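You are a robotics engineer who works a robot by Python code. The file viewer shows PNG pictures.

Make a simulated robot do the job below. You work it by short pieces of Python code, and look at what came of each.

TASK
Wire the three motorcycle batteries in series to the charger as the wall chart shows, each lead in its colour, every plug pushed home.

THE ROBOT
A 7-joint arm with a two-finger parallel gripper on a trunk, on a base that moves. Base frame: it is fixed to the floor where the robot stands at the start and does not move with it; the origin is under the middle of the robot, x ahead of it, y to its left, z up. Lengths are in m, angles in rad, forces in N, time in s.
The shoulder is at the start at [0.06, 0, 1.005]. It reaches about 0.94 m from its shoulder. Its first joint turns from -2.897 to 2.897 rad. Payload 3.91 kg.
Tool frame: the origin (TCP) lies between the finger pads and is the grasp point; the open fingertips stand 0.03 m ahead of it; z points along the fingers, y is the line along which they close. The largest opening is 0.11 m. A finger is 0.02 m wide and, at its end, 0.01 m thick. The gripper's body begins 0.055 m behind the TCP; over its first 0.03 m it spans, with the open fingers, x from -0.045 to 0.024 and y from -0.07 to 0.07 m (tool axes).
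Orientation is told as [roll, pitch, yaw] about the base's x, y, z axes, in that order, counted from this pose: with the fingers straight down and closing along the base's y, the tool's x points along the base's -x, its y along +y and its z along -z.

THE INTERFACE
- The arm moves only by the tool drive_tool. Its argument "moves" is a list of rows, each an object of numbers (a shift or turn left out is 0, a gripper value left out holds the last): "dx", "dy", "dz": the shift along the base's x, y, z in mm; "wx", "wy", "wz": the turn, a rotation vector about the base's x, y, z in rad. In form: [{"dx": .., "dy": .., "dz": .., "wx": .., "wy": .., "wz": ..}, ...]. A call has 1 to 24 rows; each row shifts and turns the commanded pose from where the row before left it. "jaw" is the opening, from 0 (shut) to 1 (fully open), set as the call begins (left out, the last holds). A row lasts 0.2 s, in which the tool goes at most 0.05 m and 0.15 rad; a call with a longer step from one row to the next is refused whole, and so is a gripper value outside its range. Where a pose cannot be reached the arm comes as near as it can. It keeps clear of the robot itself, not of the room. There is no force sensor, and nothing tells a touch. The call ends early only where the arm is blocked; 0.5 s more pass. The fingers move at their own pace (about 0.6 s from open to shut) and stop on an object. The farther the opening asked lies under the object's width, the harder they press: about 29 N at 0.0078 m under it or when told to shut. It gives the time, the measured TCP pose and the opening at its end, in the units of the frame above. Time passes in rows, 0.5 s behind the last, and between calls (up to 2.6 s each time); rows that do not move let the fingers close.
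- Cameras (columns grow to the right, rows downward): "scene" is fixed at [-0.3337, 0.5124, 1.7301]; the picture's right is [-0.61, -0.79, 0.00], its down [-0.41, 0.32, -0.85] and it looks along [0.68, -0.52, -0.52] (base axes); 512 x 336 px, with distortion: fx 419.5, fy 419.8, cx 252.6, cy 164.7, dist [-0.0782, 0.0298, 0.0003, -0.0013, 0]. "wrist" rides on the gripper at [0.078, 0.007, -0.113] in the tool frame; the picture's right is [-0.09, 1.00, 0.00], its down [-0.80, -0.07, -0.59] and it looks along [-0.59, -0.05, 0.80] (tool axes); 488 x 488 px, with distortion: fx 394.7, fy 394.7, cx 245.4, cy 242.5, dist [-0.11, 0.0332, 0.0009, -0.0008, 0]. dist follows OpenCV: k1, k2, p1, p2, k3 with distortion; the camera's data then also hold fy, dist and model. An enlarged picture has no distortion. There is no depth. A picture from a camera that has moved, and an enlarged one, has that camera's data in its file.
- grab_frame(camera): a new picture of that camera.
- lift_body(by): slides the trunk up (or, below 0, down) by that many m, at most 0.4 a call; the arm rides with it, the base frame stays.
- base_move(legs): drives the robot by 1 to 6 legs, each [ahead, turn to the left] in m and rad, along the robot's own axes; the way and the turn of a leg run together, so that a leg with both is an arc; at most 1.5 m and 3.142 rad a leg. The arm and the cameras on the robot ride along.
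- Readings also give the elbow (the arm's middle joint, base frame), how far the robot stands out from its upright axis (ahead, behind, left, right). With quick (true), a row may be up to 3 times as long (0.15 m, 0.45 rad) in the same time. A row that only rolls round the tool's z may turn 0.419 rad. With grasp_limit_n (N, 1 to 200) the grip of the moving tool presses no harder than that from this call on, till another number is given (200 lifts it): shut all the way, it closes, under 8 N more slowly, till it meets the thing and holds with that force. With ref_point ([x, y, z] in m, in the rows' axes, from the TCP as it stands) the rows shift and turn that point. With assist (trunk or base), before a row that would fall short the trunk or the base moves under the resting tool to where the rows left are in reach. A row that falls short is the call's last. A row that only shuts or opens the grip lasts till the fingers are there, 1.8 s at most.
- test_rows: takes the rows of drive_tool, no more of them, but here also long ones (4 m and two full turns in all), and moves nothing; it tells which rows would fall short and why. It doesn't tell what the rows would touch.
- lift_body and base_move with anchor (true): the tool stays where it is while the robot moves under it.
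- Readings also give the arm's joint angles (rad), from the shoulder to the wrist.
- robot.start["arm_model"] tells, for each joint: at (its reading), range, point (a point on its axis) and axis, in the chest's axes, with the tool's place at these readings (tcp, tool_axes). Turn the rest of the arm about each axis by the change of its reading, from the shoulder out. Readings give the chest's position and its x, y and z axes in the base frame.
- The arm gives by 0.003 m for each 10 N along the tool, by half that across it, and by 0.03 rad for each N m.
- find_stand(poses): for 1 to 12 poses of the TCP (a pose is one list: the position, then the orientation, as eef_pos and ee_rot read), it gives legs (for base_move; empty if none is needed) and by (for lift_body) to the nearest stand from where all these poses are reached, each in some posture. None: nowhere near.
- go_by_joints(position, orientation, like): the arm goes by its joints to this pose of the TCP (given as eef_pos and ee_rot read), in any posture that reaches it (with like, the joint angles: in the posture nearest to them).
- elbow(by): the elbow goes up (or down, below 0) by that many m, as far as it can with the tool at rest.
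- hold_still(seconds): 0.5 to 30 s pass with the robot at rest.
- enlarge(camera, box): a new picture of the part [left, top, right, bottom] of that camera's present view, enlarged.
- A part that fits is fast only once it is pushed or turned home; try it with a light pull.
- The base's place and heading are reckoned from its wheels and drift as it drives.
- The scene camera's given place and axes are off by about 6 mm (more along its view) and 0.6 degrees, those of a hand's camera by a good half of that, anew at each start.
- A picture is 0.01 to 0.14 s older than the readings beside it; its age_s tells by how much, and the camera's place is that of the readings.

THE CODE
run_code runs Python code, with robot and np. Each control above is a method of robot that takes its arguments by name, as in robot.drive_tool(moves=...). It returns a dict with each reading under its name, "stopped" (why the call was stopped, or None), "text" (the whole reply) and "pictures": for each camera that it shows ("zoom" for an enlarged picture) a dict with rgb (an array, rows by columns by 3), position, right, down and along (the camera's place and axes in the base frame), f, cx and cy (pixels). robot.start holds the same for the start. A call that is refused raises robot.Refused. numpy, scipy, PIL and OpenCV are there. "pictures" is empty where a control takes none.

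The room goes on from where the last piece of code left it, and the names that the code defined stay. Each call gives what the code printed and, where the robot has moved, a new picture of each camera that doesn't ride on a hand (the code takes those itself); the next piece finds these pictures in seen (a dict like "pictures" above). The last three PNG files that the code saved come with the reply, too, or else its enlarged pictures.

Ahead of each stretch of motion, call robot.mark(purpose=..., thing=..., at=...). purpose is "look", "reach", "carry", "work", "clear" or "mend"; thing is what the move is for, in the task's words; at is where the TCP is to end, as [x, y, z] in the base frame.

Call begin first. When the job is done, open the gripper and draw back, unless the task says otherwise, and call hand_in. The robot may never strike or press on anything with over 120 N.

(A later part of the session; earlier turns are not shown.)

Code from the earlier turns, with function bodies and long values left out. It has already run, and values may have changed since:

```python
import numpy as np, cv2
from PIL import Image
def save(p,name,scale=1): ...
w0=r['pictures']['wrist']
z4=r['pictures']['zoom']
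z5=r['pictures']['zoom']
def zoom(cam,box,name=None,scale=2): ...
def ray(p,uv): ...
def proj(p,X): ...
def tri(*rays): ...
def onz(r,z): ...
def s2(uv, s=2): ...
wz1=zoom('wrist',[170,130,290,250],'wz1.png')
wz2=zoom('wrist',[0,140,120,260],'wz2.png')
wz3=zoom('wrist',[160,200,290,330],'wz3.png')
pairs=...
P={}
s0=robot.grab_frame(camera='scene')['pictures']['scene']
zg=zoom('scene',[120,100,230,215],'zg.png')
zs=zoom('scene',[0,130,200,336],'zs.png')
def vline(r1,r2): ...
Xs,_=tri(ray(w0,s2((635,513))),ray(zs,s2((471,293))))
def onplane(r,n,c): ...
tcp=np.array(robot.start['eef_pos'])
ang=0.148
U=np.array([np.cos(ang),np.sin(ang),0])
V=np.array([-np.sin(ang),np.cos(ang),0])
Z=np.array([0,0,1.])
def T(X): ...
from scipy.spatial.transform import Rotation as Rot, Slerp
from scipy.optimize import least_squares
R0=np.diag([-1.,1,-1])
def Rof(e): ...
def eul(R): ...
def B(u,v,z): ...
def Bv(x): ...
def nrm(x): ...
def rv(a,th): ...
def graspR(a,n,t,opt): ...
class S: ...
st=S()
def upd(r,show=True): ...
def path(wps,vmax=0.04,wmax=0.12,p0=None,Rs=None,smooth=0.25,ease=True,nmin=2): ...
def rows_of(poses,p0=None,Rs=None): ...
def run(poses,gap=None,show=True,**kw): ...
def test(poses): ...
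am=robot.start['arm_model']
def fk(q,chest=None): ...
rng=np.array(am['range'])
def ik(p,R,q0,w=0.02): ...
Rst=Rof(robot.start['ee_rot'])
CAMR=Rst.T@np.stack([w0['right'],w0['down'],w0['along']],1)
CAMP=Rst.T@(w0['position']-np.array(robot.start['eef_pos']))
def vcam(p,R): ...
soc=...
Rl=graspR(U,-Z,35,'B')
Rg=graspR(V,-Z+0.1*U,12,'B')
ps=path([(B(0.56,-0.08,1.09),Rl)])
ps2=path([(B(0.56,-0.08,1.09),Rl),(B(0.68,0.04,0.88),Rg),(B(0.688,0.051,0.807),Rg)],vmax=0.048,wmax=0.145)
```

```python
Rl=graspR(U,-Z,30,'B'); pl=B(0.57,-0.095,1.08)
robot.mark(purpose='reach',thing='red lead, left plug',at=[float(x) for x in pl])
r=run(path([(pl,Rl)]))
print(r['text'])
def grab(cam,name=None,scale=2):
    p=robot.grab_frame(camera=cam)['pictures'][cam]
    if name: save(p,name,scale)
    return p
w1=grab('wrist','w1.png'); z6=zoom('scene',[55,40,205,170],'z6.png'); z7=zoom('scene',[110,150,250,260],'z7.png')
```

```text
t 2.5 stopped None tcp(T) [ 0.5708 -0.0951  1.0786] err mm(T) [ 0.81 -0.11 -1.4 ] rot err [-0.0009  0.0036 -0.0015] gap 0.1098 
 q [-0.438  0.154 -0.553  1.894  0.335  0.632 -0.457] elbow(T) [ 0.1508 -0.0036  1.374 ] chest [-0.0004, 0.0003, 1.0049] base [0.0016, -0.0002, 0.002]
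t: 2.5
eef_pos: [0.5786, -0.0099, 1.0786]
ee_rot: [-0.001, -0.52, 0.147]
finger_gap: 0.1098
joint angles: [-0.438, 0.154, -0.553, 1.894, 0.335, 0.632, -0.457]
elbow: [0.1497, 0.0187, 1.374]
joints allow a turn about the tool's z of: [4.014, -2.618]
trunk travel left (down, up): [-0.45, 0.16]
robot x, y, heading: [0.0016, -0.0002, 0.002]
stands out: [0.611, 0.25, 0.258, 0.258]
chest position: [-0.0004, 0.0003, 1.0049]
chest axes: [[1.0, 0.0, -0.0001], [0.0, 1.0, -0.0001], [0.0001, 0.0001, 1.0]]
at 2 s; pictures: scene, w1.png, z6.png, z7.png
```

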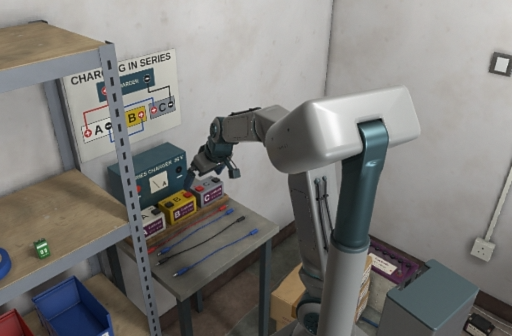

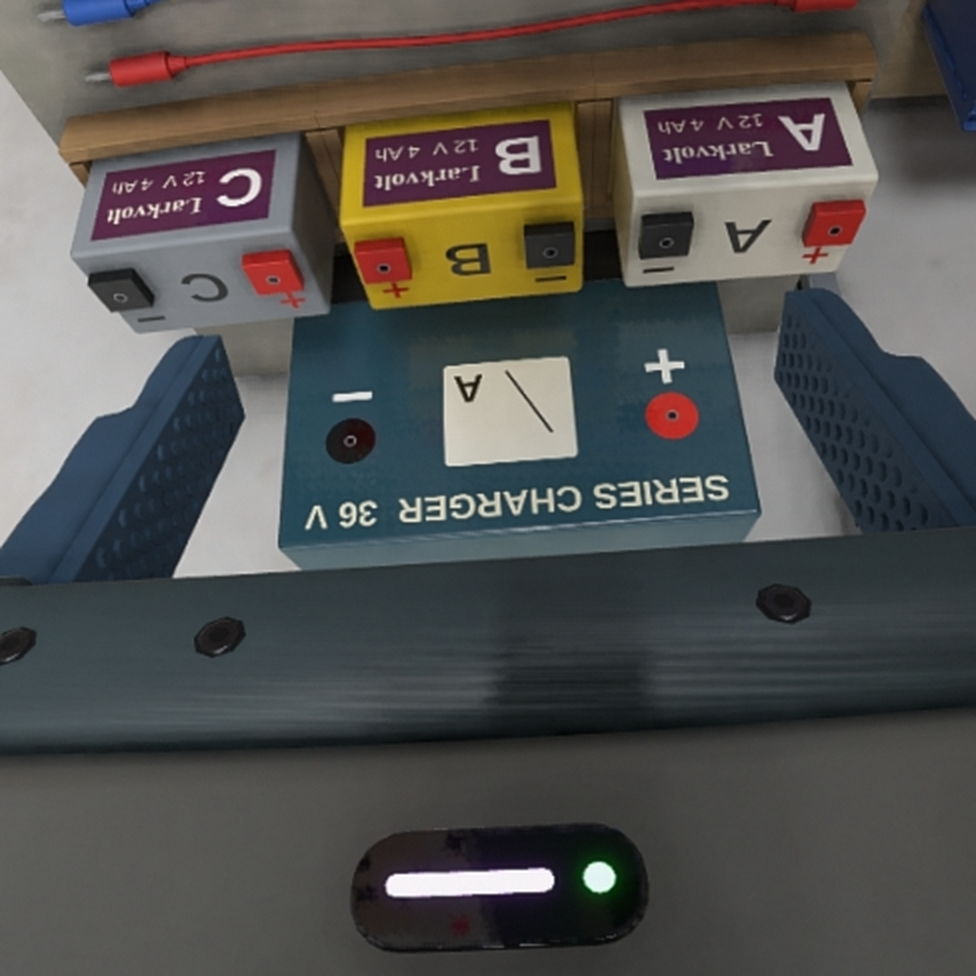

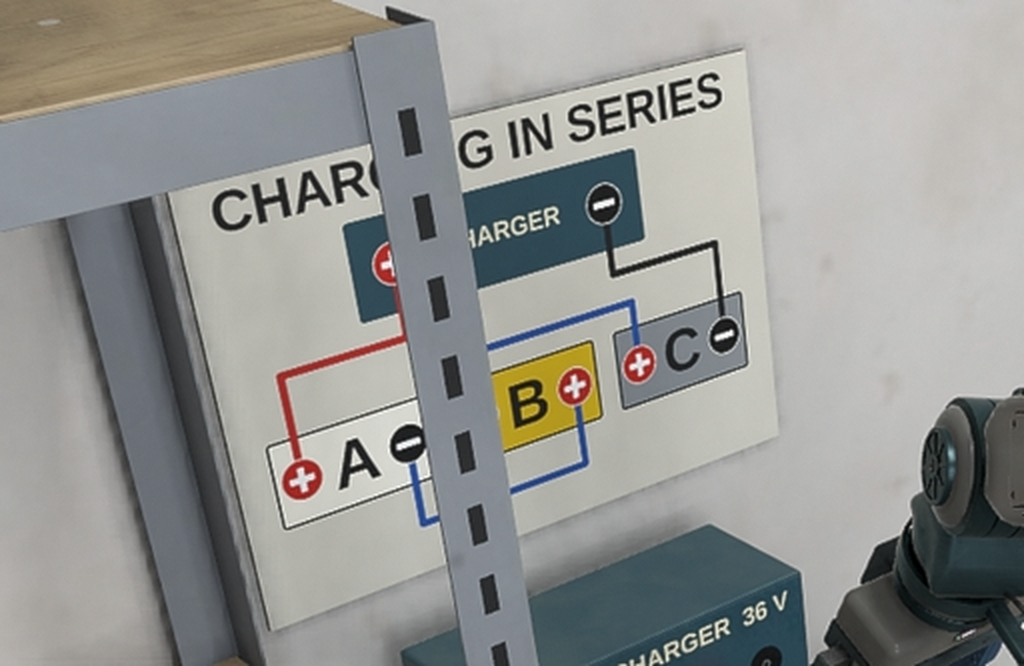

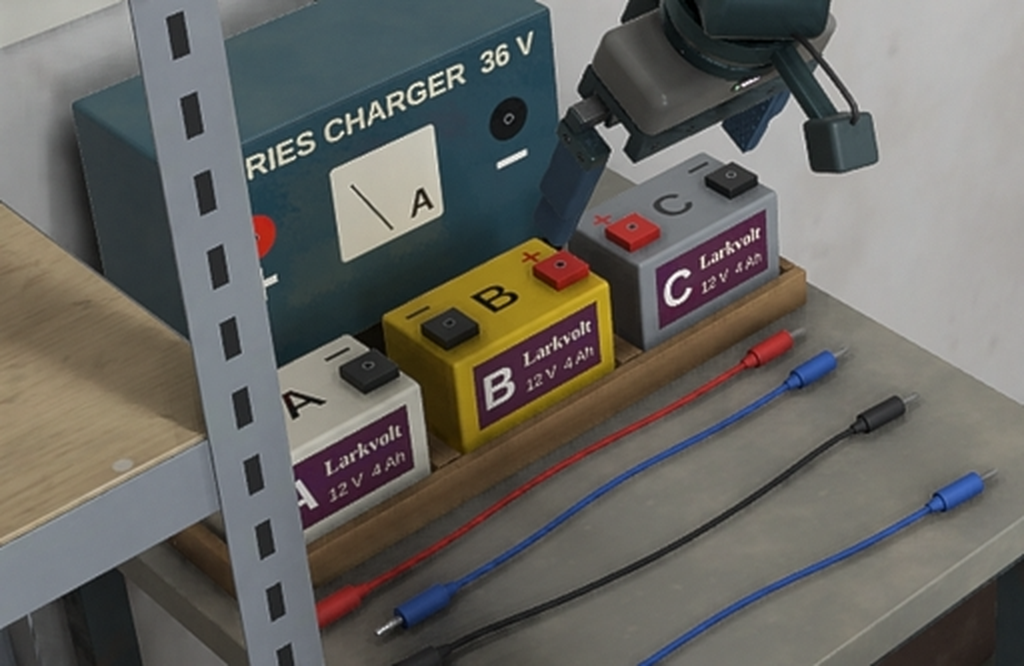

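```python
def zat(cam,uv,size=80):
    W,H=(488,488) if cam=='wrist' else (512,336)
    sx=size; sy=size if cam=='wrist' else size*333/512
    l=int(np.clip(uv[0]-sx/2,0,W-sx)); t=int(np.clip(uv[1]-sy/2,0,H-sy))
    return zoom(cam,[l,t,l+sx,t+int(round(sy))])
def conv(pa,uv,pb):
    o,d=ray(pa,uv); return proj(pb,o+d*0.5)[0]
def crop(p,uv,half,scale,grid=True,marks=(),gamma=1.0):
    im=np.asarray(p['rgb']).astype(np.uint8); n=int(2*half*scale)
    if gamma!=1: im=(255*(im/255.)**gamma).astype(np.uint8)
    M=np.array([[1/scale,0,uv[0]-(n/2)/scale],[0,1/scale,uv[1]-(n/2)/scale]])
    out=cv2.warpAffine(im,M,(n,n),flags=cv2.INTER_CUBIC|cv2.WARP_INVERSE_MAP)
    if grid:
        c=n//2
        for a,b in (((c-14,c),(c-3,c)),((c+3,c),(c+14,c)),((c,c-14),(c,c-3)),((c,c+3),(c,c+14))): cv2.line(out,a,b,(0,255,0),1)
    for m in marks:
        cv2.circle(out,(int(round((m[0]-uv[0])*scale+n/2)),int(round((m[1]-uv[1])*scale+n/2))),1,(255,255,0),-1)
    return out
def mosaic(ims,name,cols=4):
    h=max(i.shape[0] for i in ims); w=max(i.shape[1] for i in ims); rows=(len(ims)+cols-1)//cols
    M=np.zeros((rows*h,min(cols,len(ims))*w,3),np.uint8)
    for k,i in enumerate(ims): M[(k//cols)*h:(k//cols)*h+i.shape[0],(k%cols)*w:(k%cols)*w+i.shape[1]]=i
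    Image.fromarray(M).save(name)
def symc(p,uv,rad,search=4):
    """centre of point symmetry near uv"""
    g=cv2.GaussianBlur(np.asarray(p['rgb']).astype(np.float32)[:,:,1],(0,0),0.8); n=int(2*rad)+1
    yy,xx=np.mgrid[:n,:n]-(n-1)/2; w=np.clip(rad-np.hypot(xx,yy),0,1)
    def cost(c):
        a=cv2.getRectSubPix(g,(n,n),(float(c[0]),float(c[1]))); a=a-(a*w).sum()/w.sum()
        return -(a*a[::-1,::-1]*w).sum()/((a*a*w).sum()+1e-6)
    best=np.array(uv,float)
    for rg,stp in ((search,1),(1,0.2),(0.2,0.05)):
        c=[best+np.array([i,j]) for i in np.arange(-rg,rg+1e-6,stp) for j in np.arange(-rg,rg+1e-6,stp)]
        best=min(c,key=cost)
    return best,-cost(best)
names=['A+','A-','B-','B+','C+','C-','ch+','ch-']
g1=[(835,230),(665,242),(549,252),(384,268),(273,279),(121,297),(672,415),(349,440)]
OBS=[] # (view id, name, picture, uv)
VIEW={'w0':(np.array(robot.start['eef_pos']),Rst),'w1':(st.p.copy(),st.R.copy())}
ims=[]
for n,g in zip(names,g1):
    z=zat('wrist',s2(g)); uv,sc=symc(z,conv(w1,s2(g),z),18); OBS.append(('w1',n,z,uv)); ims.append(crop(z,uv,80,1.6)); print(n,uv,round(sc,2))
mosaic(ims,'m1.png')
sc1=grab('scene'); ims=[]
for n,g in zip(names,[None,(366,365),(449,323),(560,265),(632,226),(731,174),None,(508,118)]):
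    if g is None: continue
    z=zat('scene',conv(z7,s2(g),sc1),84); uv,sc=symc(z,conv(z7,s2(g),z),7,2); OBS.append(('s',n,z,uv)); ims.append(crop(z,uv,32,4)); print(n,uv,round(sc,2))
mosaic(ims,'m2.png')
for n in names:
    rs=[ray(o[2],o[3]) for o in OBS if o[1]==n]
    if len(rs)>1: X,e=tri(*rs); print(n,T(X),np.round(e,4))
zz=zoom('wrist',[150,0,450,150],'zz.png')
```

```text
A+ [240.273  256.6982] 1.0
A- [246.4981 256.6669] 0.95
B- [247.904  254.9317] 1.0
B+ [251.3174 254.2011] 1.0
C+ [250.4292 253.5862] 1.0
C- [249.6917 252.6947] 1.0
ch+ [247.3727 250.6959] 1.0
ch- [252.3389 253.9066] 1.0
A- [261.1739 165.7226] 0.98
B- [263.2888 165.7134] 0.98
B+ [259.1902 168.1532] 0.98
C+ [258.5263 166.3874] 0.99
C- [261.0658 168.8914] 0.99
ch- [262.0457 167.0713] 0.99
A- [ 0.7426 -0.0169  0.8832] [0.0032 0.0032]
B- [ 0.7443 -0.0725  0.8818] [0.0035 0.0035]
B+ [ 0.7486 -0.1547  0.8784] [0.0041 0.0041]
C+ [ 0.7534 -0.2129  0.8746] [0.0044 0.0044]
C- [ 0.7672 -0.3045  0.8633] [0.005 0.005]
ch- [ 0.8274 -0.1865  0.9317] [0.0046 0.0046]
at 2 s; pictures: m1.png, m2.png, zz.png
```

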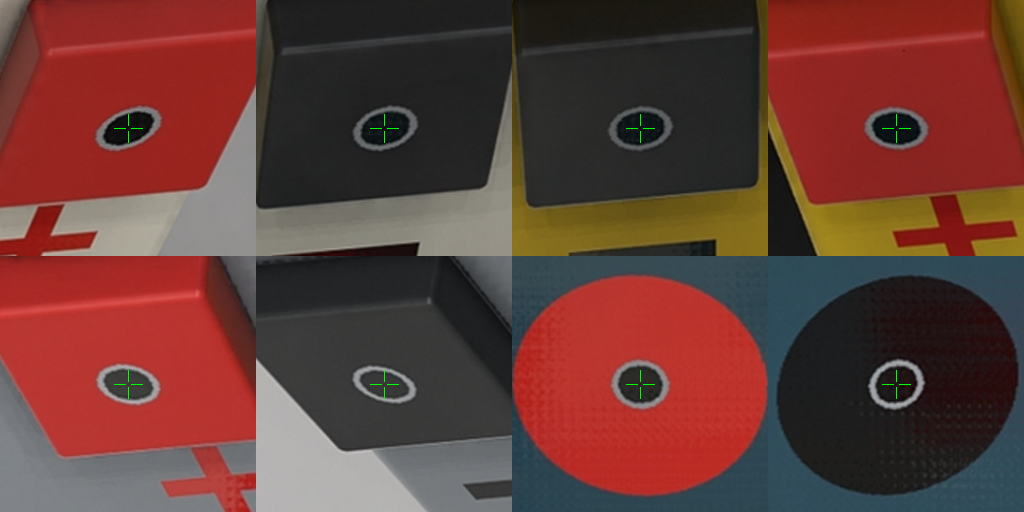

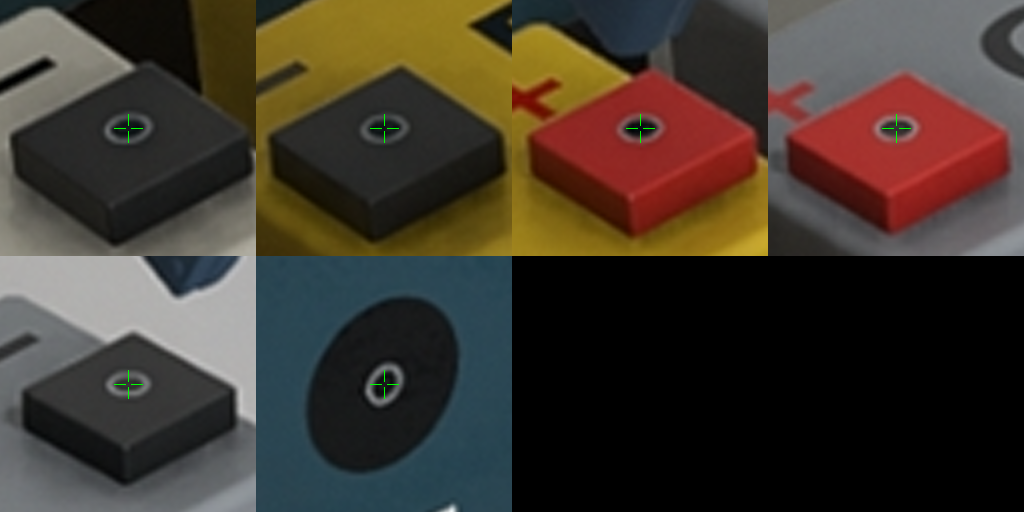

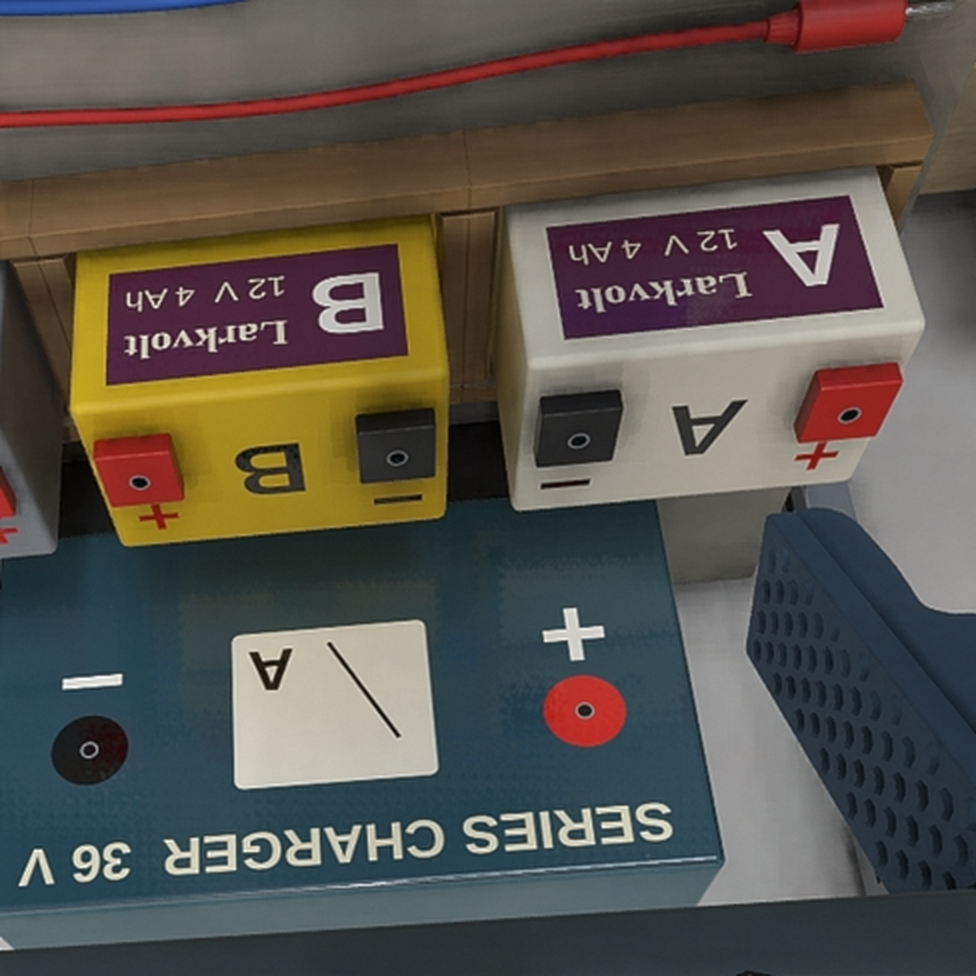

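```python
def corner(p,uv,win=5):
    g=cv2.cvtColor(np.asarray(p['rgb']).astype(np.uint8),cv2.COLOR_RGB2GRAY)
    c=cv2.cornerSubPix(g,np.array([[uv]],np.float32),(win,win),(-1,-1),(3,50,0.01)); return c[0,0].astype(float)
ims=[]
# label corners: name = battery + (t/b top/bottom) + (l/r as seen from the robot)
lw0={'LAbr':(331,470),'LAbl':(717,394),'LAtl':(720,526),'LAtr':(316,603),'LBbl':(146,508)}
for n,g in lw0.items():
    uv=corner(wz3,s2(g)); OBS.append(('w0',n,wz3,uv)); ims.append(crop(wz3,uv,16,4))
lw1={'LAbr':(545,227),'LAbl':(850,196),'LAtl':(884,307),'LAtr':(564,339),'LBbl':(397,243),'LBtl':(409,355),'LBtr':(105,385),'LBbr':(109,274)}
lw1={k:conv(zz,s2(g),w1) for k,g in lw1.items()}
lw1.update({'LCbl':s2((275,150)),'LCtl':s2((269,218)),'LCtr':s2((90,240)),'LCbr':s2((105,172))})
for n,g in lw1.items():
    z=zat('wrist',g); uv=corner(z,conv(w1,g,z),9); OBS.append(('w1',n,z,uv)); ims.append(crop(z,uv,16,4))
ls={'LAtr':(418,421),'LAbr':(429,496),'LBbl':(508,453),'LBtl':(498,375),'LBtr':(650,294),'LBbr':(654,369),'LCtl':(724,254),'LCbl':(727,328),'LCtr':(857,182),'LCbr':(859,254)}
for n,g in ls.items():
    z=zat('scene',conv(z4,s2(g),sc1),84); uv=corner(z,conv(z4,s2(g),z),5); OBS.append(('s',n,z,uv)); ims.append(crop(z,uv,16,4))
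mosaic(ims,'m1.png',8)
fz1=zat('wrist',(105,190)); fz2=zat('wrist',(400,170)); 
mosaic([fz1['rgb'],fz2['rgb']],'m2.png',2)
zh=zoom('scene',[180,130,264,185],'zh.png')
```

```text
at 2 s; pictures: m1.png, m2.png, zh.png
```

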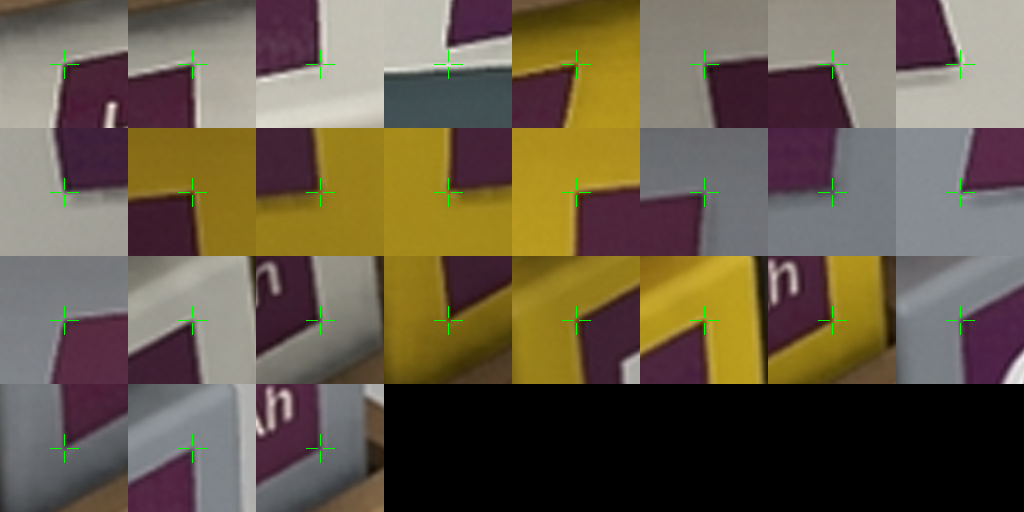

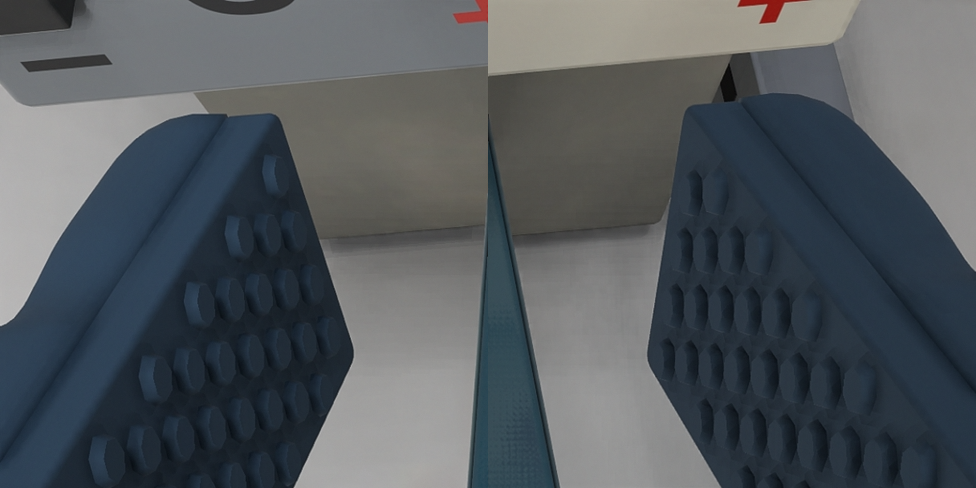

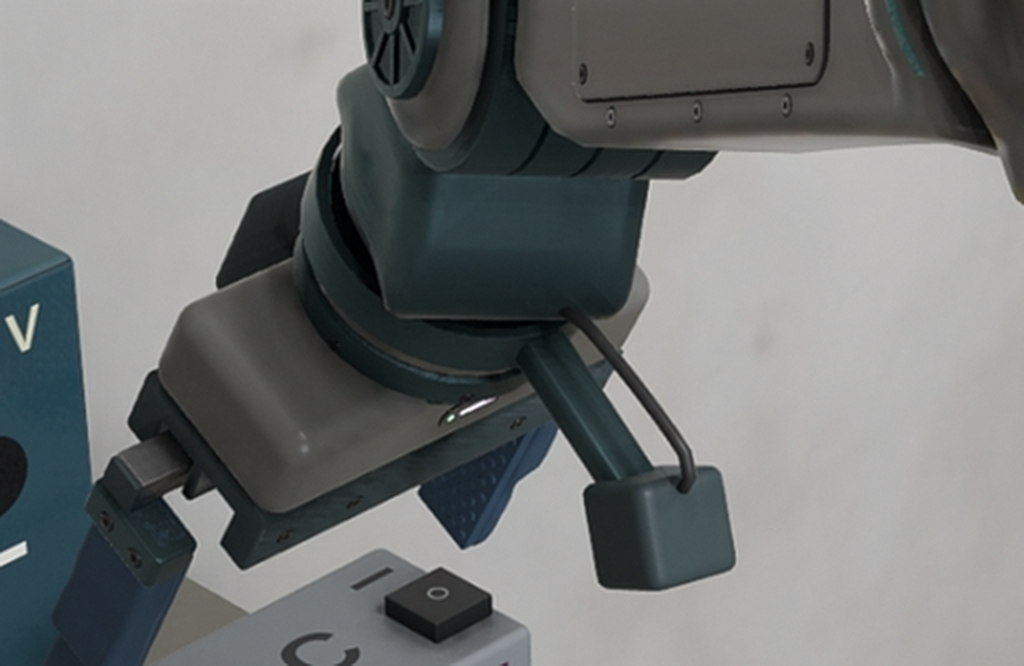

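```python
OBS=[o for o in OBS if not (o[0]=='w0' and o[1]=='LAtr')]
OBS.append(('w0','LAtr',wz3,np.array(s2((316.5,603)))))
for k,(a,b) in pairs.items():
    OBS.append(('w0',k,wz1,np.array(s2(a)))); OBS.append(('s',k,z5,np.array(s2(b))))
OBS+= [('w0','b2R_tail',wz2,np.array(s2((381,303)))),('s','b2R_tail',z5,np.array(s2((785,273))))]
OBS+= [('w0','rL_tail',wz1,np.array(s2((518,813)))),('w0','rL_front',wz1,np.array(s2((685,779)))),('w0','rL_tip',wz1,np.array(s2((756,764)))),('w1','rL_tail',zz,np.array(s2((768,29))))]
# hand features: (view or None for wrist, name, pic, uv)
HOBS=[(None,'t+-',fz1,(275,114)),(None,'t--',fz1,(354,355)),(None,'t++',fz2,(200,106)),(None,'t-+',fz2,(159,358)),
(None,'s-b',w1,s2((12,645))),(None,'s-a',w1,s2((219,636))),(None,'s+a',w1,s2((783,603))),(None,'led',w1,s2((599,877))),
('w0','s+b',zg,s2((414,397))),('w0','s+a',zg,s2((468,378))),('w0','s-a',zg,s2((593,336))),('w0','s-b',zg,s2((643,320))),('w0','led',zg,s2((511,304))),
('w1','s+b',zh,s2((285,536))),('w1','s+a',zh,s2((354,502))),('w1','s-a',zh,s2((517,422))),('w1','led',zh,s2((451,418))),('w1','t+-',zh,s2((463,548))),('w1','t--',zh,s2((419,489)))]
def nxy(p,uv):
    o,d=ray(p,uv); C=np.stack([p['right'],p['down'],p['along']],1); c=np.linalg.solve(C,d); return c[:2]/c[2]
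def orth(C): u,s_,vt=np.linalg.svd(C); return u@vt
SCP=np.array(s0['position']); SCR=orth(np.stack([s0['right'],s0['down'],s0['along']],1))
CAMR=orth(CAMR); print(st.R.T@(w1['position']-st.p), Rot.from_matrix((st.R.T@orth(np.stack([w1['right'],w1['down'],w1['along']],1)))@CAMR.T).as_rotvec())
```

```text
[ 0.0798  0.0059 -0.1138] [-0.0009  0.0004 -0.001 ]
at 2 s; pictures: none, as the robot has not moved
```

```python
def camR(p): return orth(np.stack([p['right'],p['down'],p['along']],1))
print('cmd',st.cR.T@(w1['position']-st.cp), Rot.from_matrix(st.cR.T@camR(w1)@CAMR.T).as_rotvec())
p,R,_=fk(st.q); print('fk',R.T@(w1['position']-p), Rot.from_matrix(R.T@camR(w1)@CAMR.T).as_rotvec(), p-st.p)
p,R,_=fk(np.array(robot.start['joint angles'])); print('fk0',R.T@(w0['position']-p), Rot.from_matrix(R.T@camR(w0)@CAMR.T).as_rotvec())
p,R,_=fk(np.array(am['at'])); print('fk0 at',R.T@(w0['position']-p), Rot.from_matrix(R.T@camR(w0)@CAMR.T).as_rotvec())
r=robot.grab_frame(camera='wrist'); print(r['text']); print(r['pictures']['wrist']['position'],w1['position'],fz1['position'],zz['position'])
print(st.last['eef_pos'],st.last['ee_rot'],st.last['joint angles'])
```

```text
cmd [ 0.0794  0.006  -0.1124] [ 0.0006  0.004  -0.0002]
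fk [ 0.0793  0.0066 -0.1138] [-0.0011 -0.0007 -0.0022] [-0.0004 -0.0009 -0.0004]
fk0 [ 0.0779  0.0065 -0.1131] [-0.0008  0.0013 -0.0012]
fk0 at [ 0.0779  0.007  -0.1129] [ 0.0001  0.0009 -0.001 ]
taken
[ 0.4533 -0.0224  1.1377] [ 0.4533 -0.0224  1.1377] [ 0.4533 -0.0224  1.1377] [ 0.4533 -0.0224  1.1377]
[0.5786, -0.0099, 1.0786] [-0.001, -0.52, 0.147] [-0.438, 0.154, -0.553, 1.894, 0.335, 0.632, -0.457]
at 2 s; pictures: none, as the robot has not moved
```

```python
CAMP=np.array([0.0783,0.0066,-0.113])
def avgpose(reading,pic):
    p1=np.array(reading['eef_pos']);R1=Rof(reading['ee_rot'])
    p2,R2,_=fk(np.array(reading['joint angles']),np.array(reading['chest position']))
    R3=camR(pic)@CAMR.T; p3=np.array(pic['position'])-R3@CAMP
    return (p1+p2+p3)/3, Rot.from_matrix(np.array([R1,R2,R3])).mean().as_matrix()
VIEW={'w0':avgpose(robot.start,w0),'w1':avgpose(st.last,w1)}
CAL=S(); CAL.X={}
def rvm(w): return Rot.from_rotvec(w).as_matrix()
def sig_of(name,view):
    if name in names or name[0]=='L': return 0.5 if view!='s' else 0.5
    return 1.2
def BA(verbose=True):
    cnt={}
    for o in OBS: cnt.setdefault(o[1],set()).add(o[0])
    pts=[n for n in cnt if len(cnt[n])>1 or n in names or n.startswith('rL')]
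    obs=[(o[0],pts.index(o[1]),nxy(o[2],o[3]),o[2]['f']/sig_of(o[1],o[0])) for o in OBS if o[1] in pts]
    hobs=[(o[0],o[1],nxy(o[2],o[3]),o[2]['f']) for o in HOBS]
    vs=list(VIEW); X0=[]
    for n in pts:
        rs=[ray(o[2],o[3]) for o in OBS if o[1]==n]
        X0.append(CAL.X[n] if n in CAL.X else tri(*rs)[0] if len(cnt[n])>1 else onz(rs[0],0.935 if n[:2]=='ch' else 0.87 if n in names else 0.786))
    h0=np.array([0.0095,0.0555,0.0297, 0.024,0.03,0.05,-0.06, 0.024,0.009,-0.088])
    hs=np.array([0.001,0.0005,0.0007, 0.002,0.02,0.02,0.02, 0.002,0.02,0.02])
    def hp(n,h):
        if n[0]=='t': return np.array([h[0]*(1 if n[1]=='+' else -1),h[1]*(1 if n[2]=='+' else -1),h[2]])
        if n=='led': return h[7:10]
        return np.array([h[3],(h[4] if n[2]=='a' else h[5])*(1 if n[1]=='+' else -1),h[6]])
    def unpack(x):
        sp=SCP+x[0:3];sR=rvm(x[3:6])@SCR; cp=CAMP+x[6:9]; cR=rvm(x[9:12])@CAMR; h=x[12:22]
        vv={v:(VIEW[v][0]+x[22+6*i:25+6*i],rvm(x[25+6*i:28+6*i])@VIEW[v][1]) for i,v in enumerate(vs)}
        return sp,sR,cp,cR,h,vv,x[22+6*len(vs):].reshape(-1,3)
    def f(x):
        sp,sR,cp,cR,h,vv,X=unpack(x); r=[]
        cams={v:(vv[v][0]+vv[v][1]@cp,vv[v][1]@cR) for v in vs}; cams['s']=(sp,sR)
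        for v,i,m,w in obs:
            c=cams[v][1].T@(X[i]-cams[v][0]); r+=list((c[:2]/c[2]-m)*w)
        for v,n,m,w in hobs:
            if v is None: c=cR.T@(hp(n,h)-cp); s=(4 if n[0]=='t' else 0.7)
            else: c=sR.T@(vv[v][0]+vv[v][1]@hp(n,h)-sp); s=1.5 if n[0]=='t' else 0.7
            r+=list((c[:2]/c[2]-m)*w/s)
        r+=list(x[0:3]/0.006)+list(x[3:6]/0.008)+list(x[6:9]/0.003)+list(x[9:12]/0.005)+list((h-h0)/hs)
        for i in range(len(vs)): r+=list(x[22+6*i:25+6*i]/0.0005)+list(x[25+6*i:28+6*i]/0.0015)
        for grp,s in ((names[:6],1e-4),(names[6:],1e-4),([n for n in pts if n[0]=='L' and n[2]=='t'],2e-4),([n for n in pts if n[0]=='L' and n[2]=='b'],2e-4),([n for n in pts if '_' in n],5e-4)):
            zs_=np.array([X[pts.index(n)][2] for n in grp]); r+=list((zs_-zs_.mean())/s)
        # equal socket spacing on the batteries, charger face parallel to the row
        d=[np.linalg.norm(X[pts.index(a)]-X[pts.index(b)]) for a,b in (('A+','A-'),('B-','B+'),('C+','C-'))]; r+=list((d-np.mean(d))/1e-4)
        return np.array(r)
    x0=np.r_[np.zeros(12),h0,np.zeros(6*len(vs)),np.ravel(X0)]
    sol=least_squares(f,x0,x_scale=0.001,loss='soft_l1',f_scale=2.0,max_nfev=40)
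    CAL.sp,CAL.sR,CAL.cp,CAL.cR,CAL.h,CAL.vv,X=unpack(sol.x); CAL.X=dict(zip(pts,X))
    sd=np.sqrt(np.diag(np.linalg.inv(sol.jac.T@sol.jac)))
    if verbose:
        print('rms',np.sqrt(np.mean(sol.fun**2)),'max',np.abs(sol.fun).max()); print('scene',sol.x[:6],'\nwrist',sol.x[6:12],'sd',sd[6:12],'\nhand',CAL.h)
        for i,v in enumerate(vs): print(v,sol.x[22+6*i:28+6*i])
        for i,n in enumerate(pts):
            if n in names or verbose>1: print(n,T(X[i]),np.round(sd[22+6*len(vs)+3*i:][:3]*1000,2))
        big=[(obs[k][0],pts[obs[k][1]],np.round(sol.fun[2*k:2*k+2],1)) for k in range(len(obs)) if np.abs(sol.fun[2*k:2*k+2]).max()>2.5]; print('big',big)
        print('hand res',np.round(sol.fun[2*len(obs):2*len(obs)+2*len(hobs)],1))
    return sol
sol=BA(2)
```

```text
rms 1.2777182083312226 max 11.752939329644509
scene [-0.0113  0.0064  0.0104 -0.0143  0.003   0.0111] 
wrist [-0.0056 -0.0029  0.0052  0.0005  0.0006 -0.0062] sd [0.0007 0.0002 0.0023 0.0011 0.0034 0.0017] 
hand [ 0.0096  0.0555  0.0339  0.0214  0.0255  0.0465 -0.0587  0.023   0.0066
 -0.0833]
w0 [ 0.      0.0009 -0.     -0.001   0.      0.0009]
w1 [-0.0002 -0.0027 -0.0059 -0.0007  0.0006  0.0017]
A+ [0.7512 0.0602 0.8761] [2.5  1.19 4.64]
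A- [ 0.7531 -0.0214  0.8761] [2.55 1.29 4.64]
B- [ 0.7544 -0.0774  0.8761] [2.59 1.46 4.64]
B+ [ 0.7563 -0.159   0.8761] [2.68 1.8  4.64]
C+ [ 0.7577 -0.2153  0.8761] [2.75 2.08 4.64]
C- [ 0.7595 -0.297   0.8761] [2.84 2.51 4.64]
ch+ [ 0.8357 -0.0145  0.9262] [9.07 3.46 6.61]
ch- [ 0.8403 -0.1933  0.9262] [9.74 2.19 6.61]
LAbr [ 0.7269 -0.0271  0.8143] [2.47 1.29 4.94]
LAbl [0.7246 0.0645 0.8144] [2.42 1.16 4.95]
LAtl [0.7252 0.0647 0.8601] [2.38 1.14 4.71]
LBbl [ 0.7279 -0.073   0.8143] [2.51 1.44 4.94]
LAtr [ 0.7275 -0.0269  0.8599] [2.43 1.28 4.7 ]
LBtl [ 0.7285 -0.0729  0.8601] [2.47 1.42 4.7 ]
LBtr [ 0.7307 -0.1648  0.86  ] [2.56 1.82 4.7 ]
LBbr [ 0.73   -0.1648  0.8143] [2.6  1.83 4.95]
LCbl [ 0.731  -0.2108  0.8142] [2.65 2.06 4.95]
LCtl [ 0.7321 -0.2109  0.86  ] [2.62 2.05 4.71]
LCtr [ 0.7339 -0.3029  0.86  ] [2.74 2.56 4.71]
LCbr [ 0.7339 -0.3033  0.8135] [2.79 2.58 4.96]
b2L_tip [0.5429 0.0707 0.7889] [1.79 1.09 5.04]
b2L_front [0.5414 0.0553 0.7889] [1.79 1.11 5.04]
b2L_tail [0.5383 0.0185 0.7889] [1.8  1.21 5.04]
kL_tip [0.6209 0.0831 0.7889] [2.16 1.13 5.04]
kL_front [0.6197 0.0674 0.7889] [2.16 1.14 5.04]
kL_tail [0.6172 0.0312 0.7889] [2.17 1.2  5.04]
b1L_tip [0.6544 0.0514 0.7889] [2.35 1.19 5.05]
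b1L_front [0.6543 0.0361 0.7889] [2.36 1.21 5.05]
b1L_tail [ 0.6549 -0.0006  0.7889] [2.39 1.29 5.05]
b2R_tail [ 0.517  -0.2318  0.789 ] [1.93 2.46 5.04]
rL_tail [0.6877 0.0349 0.7889] [2.45 1.22 5.04]
rL_front [0.6871 0.0712 0.7889] [2.53 1.22 5.05]
rL_tip [0.6868 0.0865 0.7889] [2.52 1.21 5.05]
big [('s', 'ch-', array([10.7,  0.1]))]
hand res [ 0.2 -0.2 -0.5  0.1 -0.3  0.8  0.2  1.5 -0.3 -0.5  0.3 -0.2  0.5  0.3
  0.   0.2  0.4 -0.7  0.1  0.   0.2  0.  -0.4 -0.4  0.7  0.5 -0.3 -0.7
 -0.1 -0.3 -0.4  0.5 -0.3  0.3  0.4  0.   0.5  1.1]
at 2 s; pictures: none, as the robot has not moved
```

```python
import inspect
_ls=least_squares
def least_squares(f,x0,**kw):
    if kw.get('loss')=='soft_l1': kw=dict(x_scale=0.001,method='lm',max_nfev=20000)
    return _ls(f,x0,**kw)
sol=BA(2)
```

```text
rms 0.31190291478710414 max 1.5727523247355026
scene [ 0.0009  0.0002  0.0015 -0.0126 -0.0044  0.0067] 
wrist [-0.0045 -0.0027  0.0009 -0.     -0.0069 -0.0031] sd [0.0005 0.0002 0.0011 0.001  0.0026 0.0014] 
hand [ 0.0096  0.0557  0.0295  0.0229  0.0252  0.0458 -0.064   0.0245  0.0065
 -0.0882]
w0 [ 0.0001  0.      0.0001 -0.0002 -0.0004 -0.0003]
w1 [-0.0001 -0.     -0.0001 -0.0001 -0.      0.0003]
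A+ [0.7447 0.0592 0.8931] [1.38 0.76 1.25]
A- [ 0.7462 -0.0205  0.8931] [1.4  0.65 1.24]
B- [ 0.7471 -0.0753  0.8931] [1.43 0.63 1.24]
B+ [ 0.7485 -0.1551  0.8931] [1.5  0.69 1.24]
C+ [ 0.7494 -0.21    0.8931] [1.57 0.8  1.24]
C- [ 0.7508 -0.2897  0.8931] [1.64 0.99 1.24]
ch+ [ 0.8365 -0.0122  0.9376] [1.76 0.84 1.32]
ch- [ 0.8396 -0.1916  0.9376] [1.86 0.82 1.32]
LAbr [ 0.7208 -0.0259  0.8326] [1.46 0.63 1.36]
LAbl [0.7192 0.0637 0.8326] [1.44 0.73 1.35]
LAtl [0.7195 0.0639 0.8771] [1.35 0.7  1.24]
LBbl [ 0.7216 -0.0709  0.8326] [1.48 0.63 1.36]
LAtr [ 0.7212 -0.0258  0.877 ] [1.38 0.62 1.24]
LBtl [ 0.722  -0.0708  0.8771] [1.4  0.61 1.25]
LBtr [ 0.7235 -0.1606  0.8771] [1.47 0.69 1.25]
LBbr [ 0.7231 -0.1605  0.8326] [1.54 0.71 1.36]
LCbl [ 0.7238 -0.2054  0.8326] [1.58 0.79 1.37]
LCtl [ 0.7246 -0.2056  0.8771] [1.52 0.78 1.26]
LCtr [ 0.7258 -0.2952  0.8771] [1.62 1.02 1.26]
LCbr [ 0.7254 -0.295   0.8326] [1.67 1.03 1.37]
b2L_tip [0.5412 0.0707 0.8065] [1.4  0.72 1.78]
b2L_front [0.5396 0.0556 0.8066] [1.4  0.72 1.78]
b2L_tail [0.5364 0.0196 0.8066] [1.41 0.73 1.78]
kL_tip [0.618  0.0824 0.8065] [1.6  0.76 1.78]
kL_front [0.6167 0.0671 0.8065] [1.6  0.75 1.78]
kL_tail [0.6141 0.0316 0.8066] [1.6  0.75 1.78]
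b1L_tip [0.6508 0.0511 0.8065] [1.71 0.77 1.78]
b1L_front [0.6506 0.0362 0.8065] [1.71 0.77 1.78]
b1L_tail [0.6511 0.0002 0.8066] [1.73 0.78 1.78]
b2R_tail [ 0.5145 -0.2252  0.8066] [1.53 1.24 1.79]
rL_tail [0.6835 0.0349 0.8066] [1.68 0.78 1.73]
rL_front [0.6832 0.0705 0.8066] [1.81 0.83 1.79]
rL_tip [0.6829 0.0855 0.8066] [1.8  0.84 1.79]
big []
hand res [ 0.1  0.2 -0.2  0.1 -0.2 -0.1  0.4  0.3  0.1  0.2  0.   0.1 -0.2 -0.4
  0.   0.  -0.1 -0.2 -0.2  0.4  0.4 -0.1 -0.  -0.6  0.2  0.4 -0.1 -0.2
  0.1 -0.1  0.3  0.2 -0.1 -0.1 -0.4  0.3 -0.8  1.1]
at 2 s; pictures: none, as the robot has not moved
```

```python
d=CAL.X['A+']-CAL.X['C-']; ang=np.arctan2(-d[0],d[1]); print('ang',ang)
U=np.array([np.cos(ang),np.sin(ang),0]);V=np.array([-np.sin(ang),np.cos(ang),0])
def fix(p,view=None):
    q=dict(p)
    if view=='s': pos,C=CAL.sp,CAL.sR
    else:
        tp,tR=CAL.vv[view] if isinstance(view,str) else view; pos,C=tp+tR@CAL.cp,tR@CAL.cR
    q.update(position=pos,right=C[:,0],down=C[:,1],along=C[:,2]); return q
for n in names+['rL_tip','rL_front','rL_tail','b1L_front','b1L_tail','LAtl']: print(n,T(CAL.X[n]))
W0=fix(w0,'w0');ZS=fix(zs,'s');W1=fix(w1,'w1');ZZ=fix(zz,'w1');WZ3=fix(wz3,'w0');Z7=fix(z7,'s');Z5=fix(z5,'s');WZ1=fix(wz1,'w0')
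print('post',T(np.r_[vline(ray(W0,s2((565,550))),ray(ZS,s2((516,300)))),0]),T(np.r_[vline(ray(W0,s2((640,545))),ray(ZS,s2((471,300)))),0]))
Xs,_=tri(ray(W0,s2((635,513))),ray(ZS,s2((471,293)))); print('shelf',T(Xs),T(onz(ray(ZS,s2((303,125))),Xs[2])))
print('table L',T(tri(ray(W0,s2((482,188))),ray(ZS,s2((635,528))))[0]),'R',T(onz(ray(Z5,s2((992,215))),0.8)))
print('tray bottom',T(tri(ray(WZ3,s2((797,254))),ray(ZZ,s2((912,80))))[0]),'top',T(tri(ray(WZ3,s2((806,315))),ray(ZZ,s2((931,128))))[0]))
print('tray seam',T(tri(ray(WZ3,s2((238,367))),ray(ZZ,s2((464,128))))[0]),'top',T(tri(ray(WZ3,s2((229,433))),ray(ZZ,s2((468,183))))[0]))
uc=T(CAL.X['ch+'])[0]
print('charger top',T(onplane(ray(W1,s2((760,512))),U,uc)),T(onplane(ray(W1,s2((280,546))),U,uc)))
print('batt A top corner',T(onplane(ray(ZZ,s2((922,325))),U,T(CAL.X['LAtl'])[0]+0.001)))
print('terminal',[T(onz(ray(ZZ,s2(uv)),0.8931)) for uv in [(541,411),(622,407),(615,462),(536,467)]])
# plug size
pts=[onz(ray(WZ1,s2(uv)),0.8066) for uv in [(350,130),(359,202),(520,485),(527,550)]]
print(np.linalg.norm(pts[0]-pts[1]),np.linalg.norm(pts[2]-pts[3]))
for k,uv in {'rR_front':(622,78),'rR_tail':(571,107),'b1R_front':(672,101),'b1R_tail':(621,130),'kR_front':(751,154),'kR_tail':(697,182),'b2R_front':(841,243),'b2R_tail':(785,273)}.items():
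    print(k,T(onz(ray(Z5,s2(uv)),0.8066)))
```

```text
ang 0.1654125133416098
A+ [0.7456 0.0463 0.8931]
A- [ 0.7457 -0.0335  0.8931]
B- [ 0.7457 -0.0883  0.8931]
B+ [ 0.7457 -0.1681  0.8931]
C+ [ 0.7456 -0.223   0.8931]
C- [ 0.7456 -0.3027  0.8931]
ch+ [ 0.8362 -0.0268  0.9376]
ch- [ 0.8361 -0.2062  0.9376]
rL_tip [0.6843 0.0736 0.8066]
rL_front [0.6843 0.0585 0.8066]
rL_tail [0.684  0.023  0.8066]
b1L_front [0.6512 0.0248 0.8065]
b1L_tail [ 0.651  -0.0111  0.8066]
LAtl [0.7205 0.0513 0.8771]
post [0.5883 0.1064 0.    ] [0.5955 0.1439 0.    ]
shelf [0.5877 0.1454 1.0327] [0.9492 0.1131 1.0327]
table L [0.4723 0.09   0.7952] R [ 0.4717 -0.3451  0.8   ]
tray bottom [0.7102 0.0734 0.8   ] top [0.7115 0.0742 0.8207]
tray seam [ 0.7083 -0.0607  0.8016] top [ 0.711  -0.0613  0.8224]
charger top [0.8362 0.0107 0.9972] [ 0.8362 -0.2433  0.997 ]
batt A top corner [0.7215 0.0606 0.8838]
terminal [array([ 0.7309, -0.0461,  0.8931]), array([ 0.7325, -0.0226,  0.8931]), array([ 0.7569, -0.0212,  0.8931]), array([ 0.7558, -0.0456,  0.8931])]
0.013868033072744358 0.014506739131364892
rR_front [ 0.6838 -0.29    0.8066]
rR_tail [ 0.6846 -0.2538  0.8066]
b1R_front [ 0.65   -0.2942  0.8066]
b1R_tail [ 0.6513 -0.2583  0.8066]
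kR_front [ 0.5883 -0.2906  0.8066]
kR_tail [ 0.592  -0.2552  0.8066]
b2R_front [ 0.5065 -0.2704  0.8066]
b2R_tail [ 0.5109 -0.2349  0.8066]
at 2 s; pictures: none, as the robot has not moved
```

```python
def toolray(p,uv,view):
    o,d=ray(fix(p,'s'),uv); tp,tR=CAL.vv[view]; return tR.T@(o-tp),tR.T@d
for nm,a,b in [('housing +y low',(386,428),(245,570)),('housing back low',(331,358),(128,425)),('carriage',(340,452),(153,588))]:
    print(nm,tri(toolray(zg,s2(a),'w0'),toolray(zh,s2(b),'w1')))
for nm,uv,x in [('housing L low',(386,428),0.023),('housing R low',(665,333),0.023),('grey L top',(383,312),0.024),('grey R top',(655,222),0.024),('carriage',(340,452),0.011),('carr top',(337,430),0.011)]:
    print(nm,onplane(toolray(zg,s2(uv),'w0'),[1,0,0],x))
# housing edge seen by wrist camera
def wray(p,uv):
    m=nxy(p,uv); d=CAL.cR@np.array([m[0],m[1],1]); return CAL.cp,d/np.linalg.norm(d)
for uv in [(300,569),(700,544)]: print('edge',onplane(wray(w1,s2(uv)),[1,0,0],0.023))
for uv in [(160,350),(135,405),(95,415),(0,555)]: print('finger',onplane(wray(w1,s2(uv)),[1,0,0],0.0095))
print('cam box',[onplane(toolray(zh,s2(uv),'w1'),[0,1,0],0.017) for uv in [(585,485),(600,585),(660,590),(648,485)]])
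print(CAL.cp)
```

```text
housing +y low (array([ 0.0235,  0.0565, -0.0566]), [0.0012074764059468628, 0.001207476405946811])
housing back low (array([-0.019 ,  0.0584, -0.0631]), [0.0013709030791269903, 0.0013709030791271217])
carriage (array([ 0.0131,  0.0709, -0.0461]), [0.0001976671136663768, 0.000197667113666368])
housing L low [ 0.023   0.0573 -0.0556]
housing R low [ 0.023  -0.0545 -0.0552]
grey L top [ 0.024   0.0533 -0.1005]
grey R top [ 0.024  -0.0528 -0.1021]
carriage [ 0.011   0.0703 -0.0446]
carr top [ 0.011   0.0702 -0.0536]
edge [ 0.023  -0.0192 -0.0557]
edge [ 0.023   0.0196 -0.0557]
finger [ 0.0095 -0.0671  0.0258]
finger [ 0.0095 -0.0641  0.0044]
finger [ 0.0095 -0.0707  0.0021]
finger [ 0.0095 -0.0694 -0.0343]
cam box [array([ 0.0681,  0.017 , -0.1258]), array([ 0.0836,  0.017 , -0.1068]), array([ 0.0967,  0.017 , -0.1229]), array([ 0.0813,  0.017 , -0.1434])]
[ 0.0738  0.0039 -0.1121]
at 2 s; pictures: none, as the robot has not moved
```

```python
def tcp_for(c,R,depth): return c-R[:,2]*(0.03-depth)
aR=nrm(CAL.X['rL_tip']-CAL.X['rL_tail']); aR[2]=0; aR=nrm(aR)
cR_=CAL.X['rL_front']-0.0155*aR; cR_[2]=0.807
Rg=graspR(aR,-Z*np.cos(np.radians(7))+U*np.sin(np.radians(7)),8,'B')
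pg=tcp_for(cR_,Rg,0.004); pre=pg-Rg[:,2]*0.035
mid=(B(0.645,-0.015,0.95),Slerp([0,1],Rot.from_matrix([st.cR,Rg]))(0.8).as_matrix())
ps=path([mid,(pre,Rg)]); print(len(ps),T(pg)); test(ps)
robot.mark(purpose='reach',thing='red lead, left plug',at=[float(x) for x in pg])
r=run(ps,gap=0.023)
def view(name):
    p=grab('wrist',name+'.png'); VIEW[name]=avgpose(st.last,p); return p
w2=view('w2'); z8=zoom('scene',[110,150,250,260],'z8.png')
```

```text
15 [0.6811 0.0394 0.8326]
every row is in reach
t 6.0 stopped None tcp(T) [0.677  0.0345 0.8669] err mm(T) [ 0.21 -0.11 -0.06] rot err [ 0.0005 -0.0026  0.004 ] gap 0.0235 
 q [-0.29   0.777 -0.154  1.454  0.337  0.815 -1.775] elbow(T) [0.3514 0.0196 1.2519] chest [-0.0004, 0.0003, 1.0046] base [0.0016, -0.0002, 0.002]
at 6 s; pictures: scene, w2.png, z8.png
```

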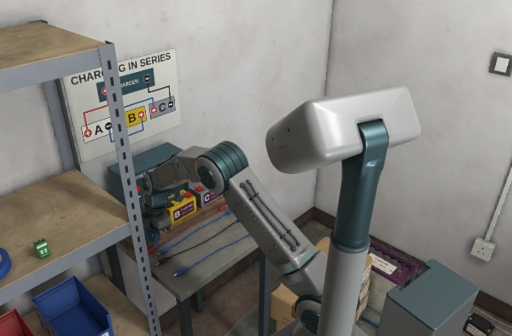

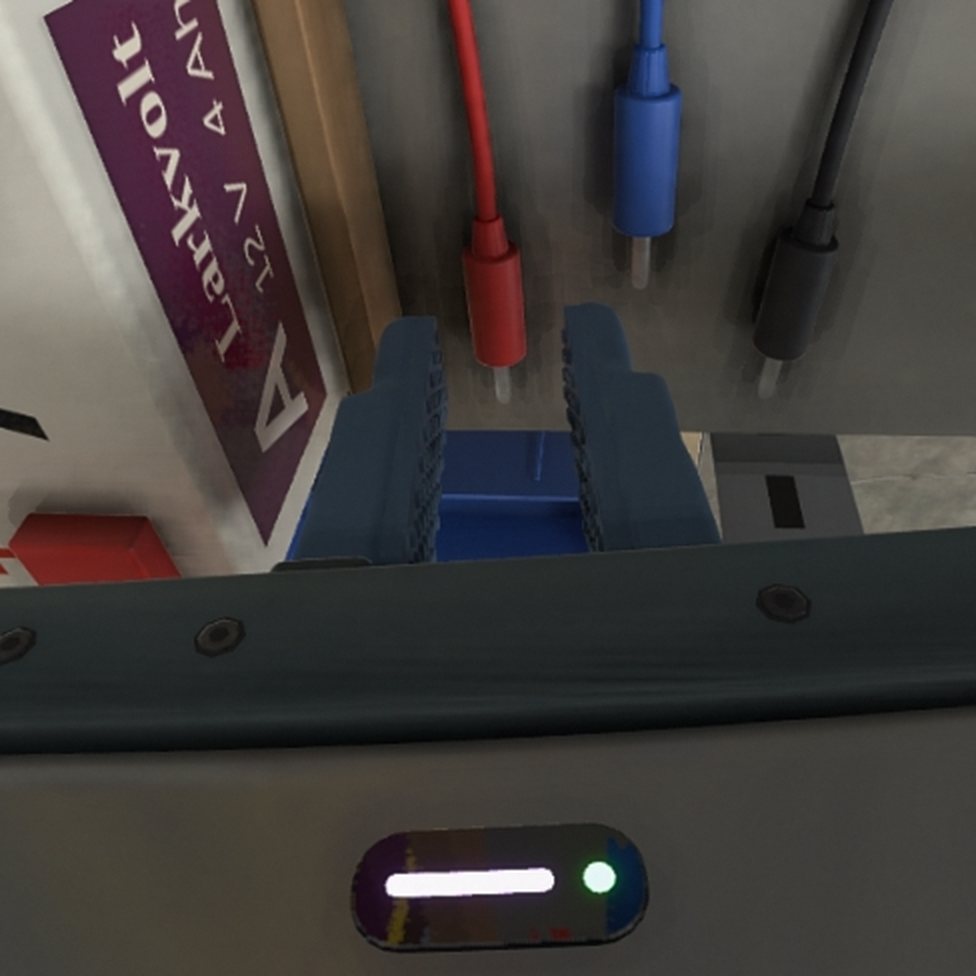

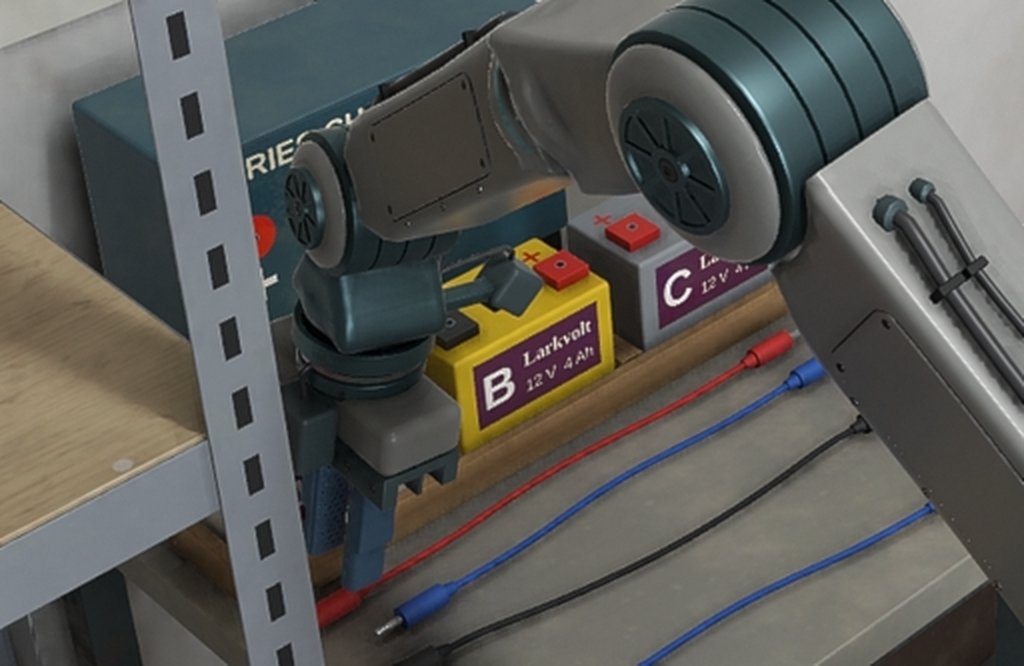

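```python
W2=fix(w2,VIEW['w2']); ims=[]
for n in ['LAtl','LAtr','LAbl']:
    g=proj(W2,CAL.X[n])[0]; z=zat('wrist',g,100); g2=conv(w2,g,z); uv=corner(z,g2,10); print(n,g*2,uv-g2); OBS.append(('w2',n,z,uv)); ims.append(crop(z,uv,24,4))
mosaic(ims,'m1.png')
zp=zoom('wrist',[200,95,310,205],'zp.png'); zp2=zoom('wrist',[280,10,430,205],'zp2.png')
for n in ['rL_tip','rL_front','rL_tail']: print(n,proj(fix(zp,VIEW['w2']),CAL.X[n])*2+.5)
for n in ['b1L_tip','b1L_front','b1L_tail','kL_tip','kL_tail']: print(n,proj(fix(zp2,VIEW['w2']),CAL.X[n])*2+.5)
```

```text
LAtl [269.7129 543.7458] [0. 0.]
LAtr [49.5788  8.0751] [-0. -0.]
LAbl [331.8968 391.6381] [-0.  0.]
rL_tip [[485.6293 919.9364]]
rL_front [[467.1279 712.0764]]
rL_tail [[421.2835 117.332 ]]
b1L_tip [[311.1604 670.2507]]
b1L_front [[324.4743 521.9248]]
b1L_tail [[354.3581  74.8865]]
kL_tip [[606.8791 934.0786]]
kL_tail [[762.3997 466.1693]]
at 6 s; pictures: m1.png, zp.png, zp2.png
```

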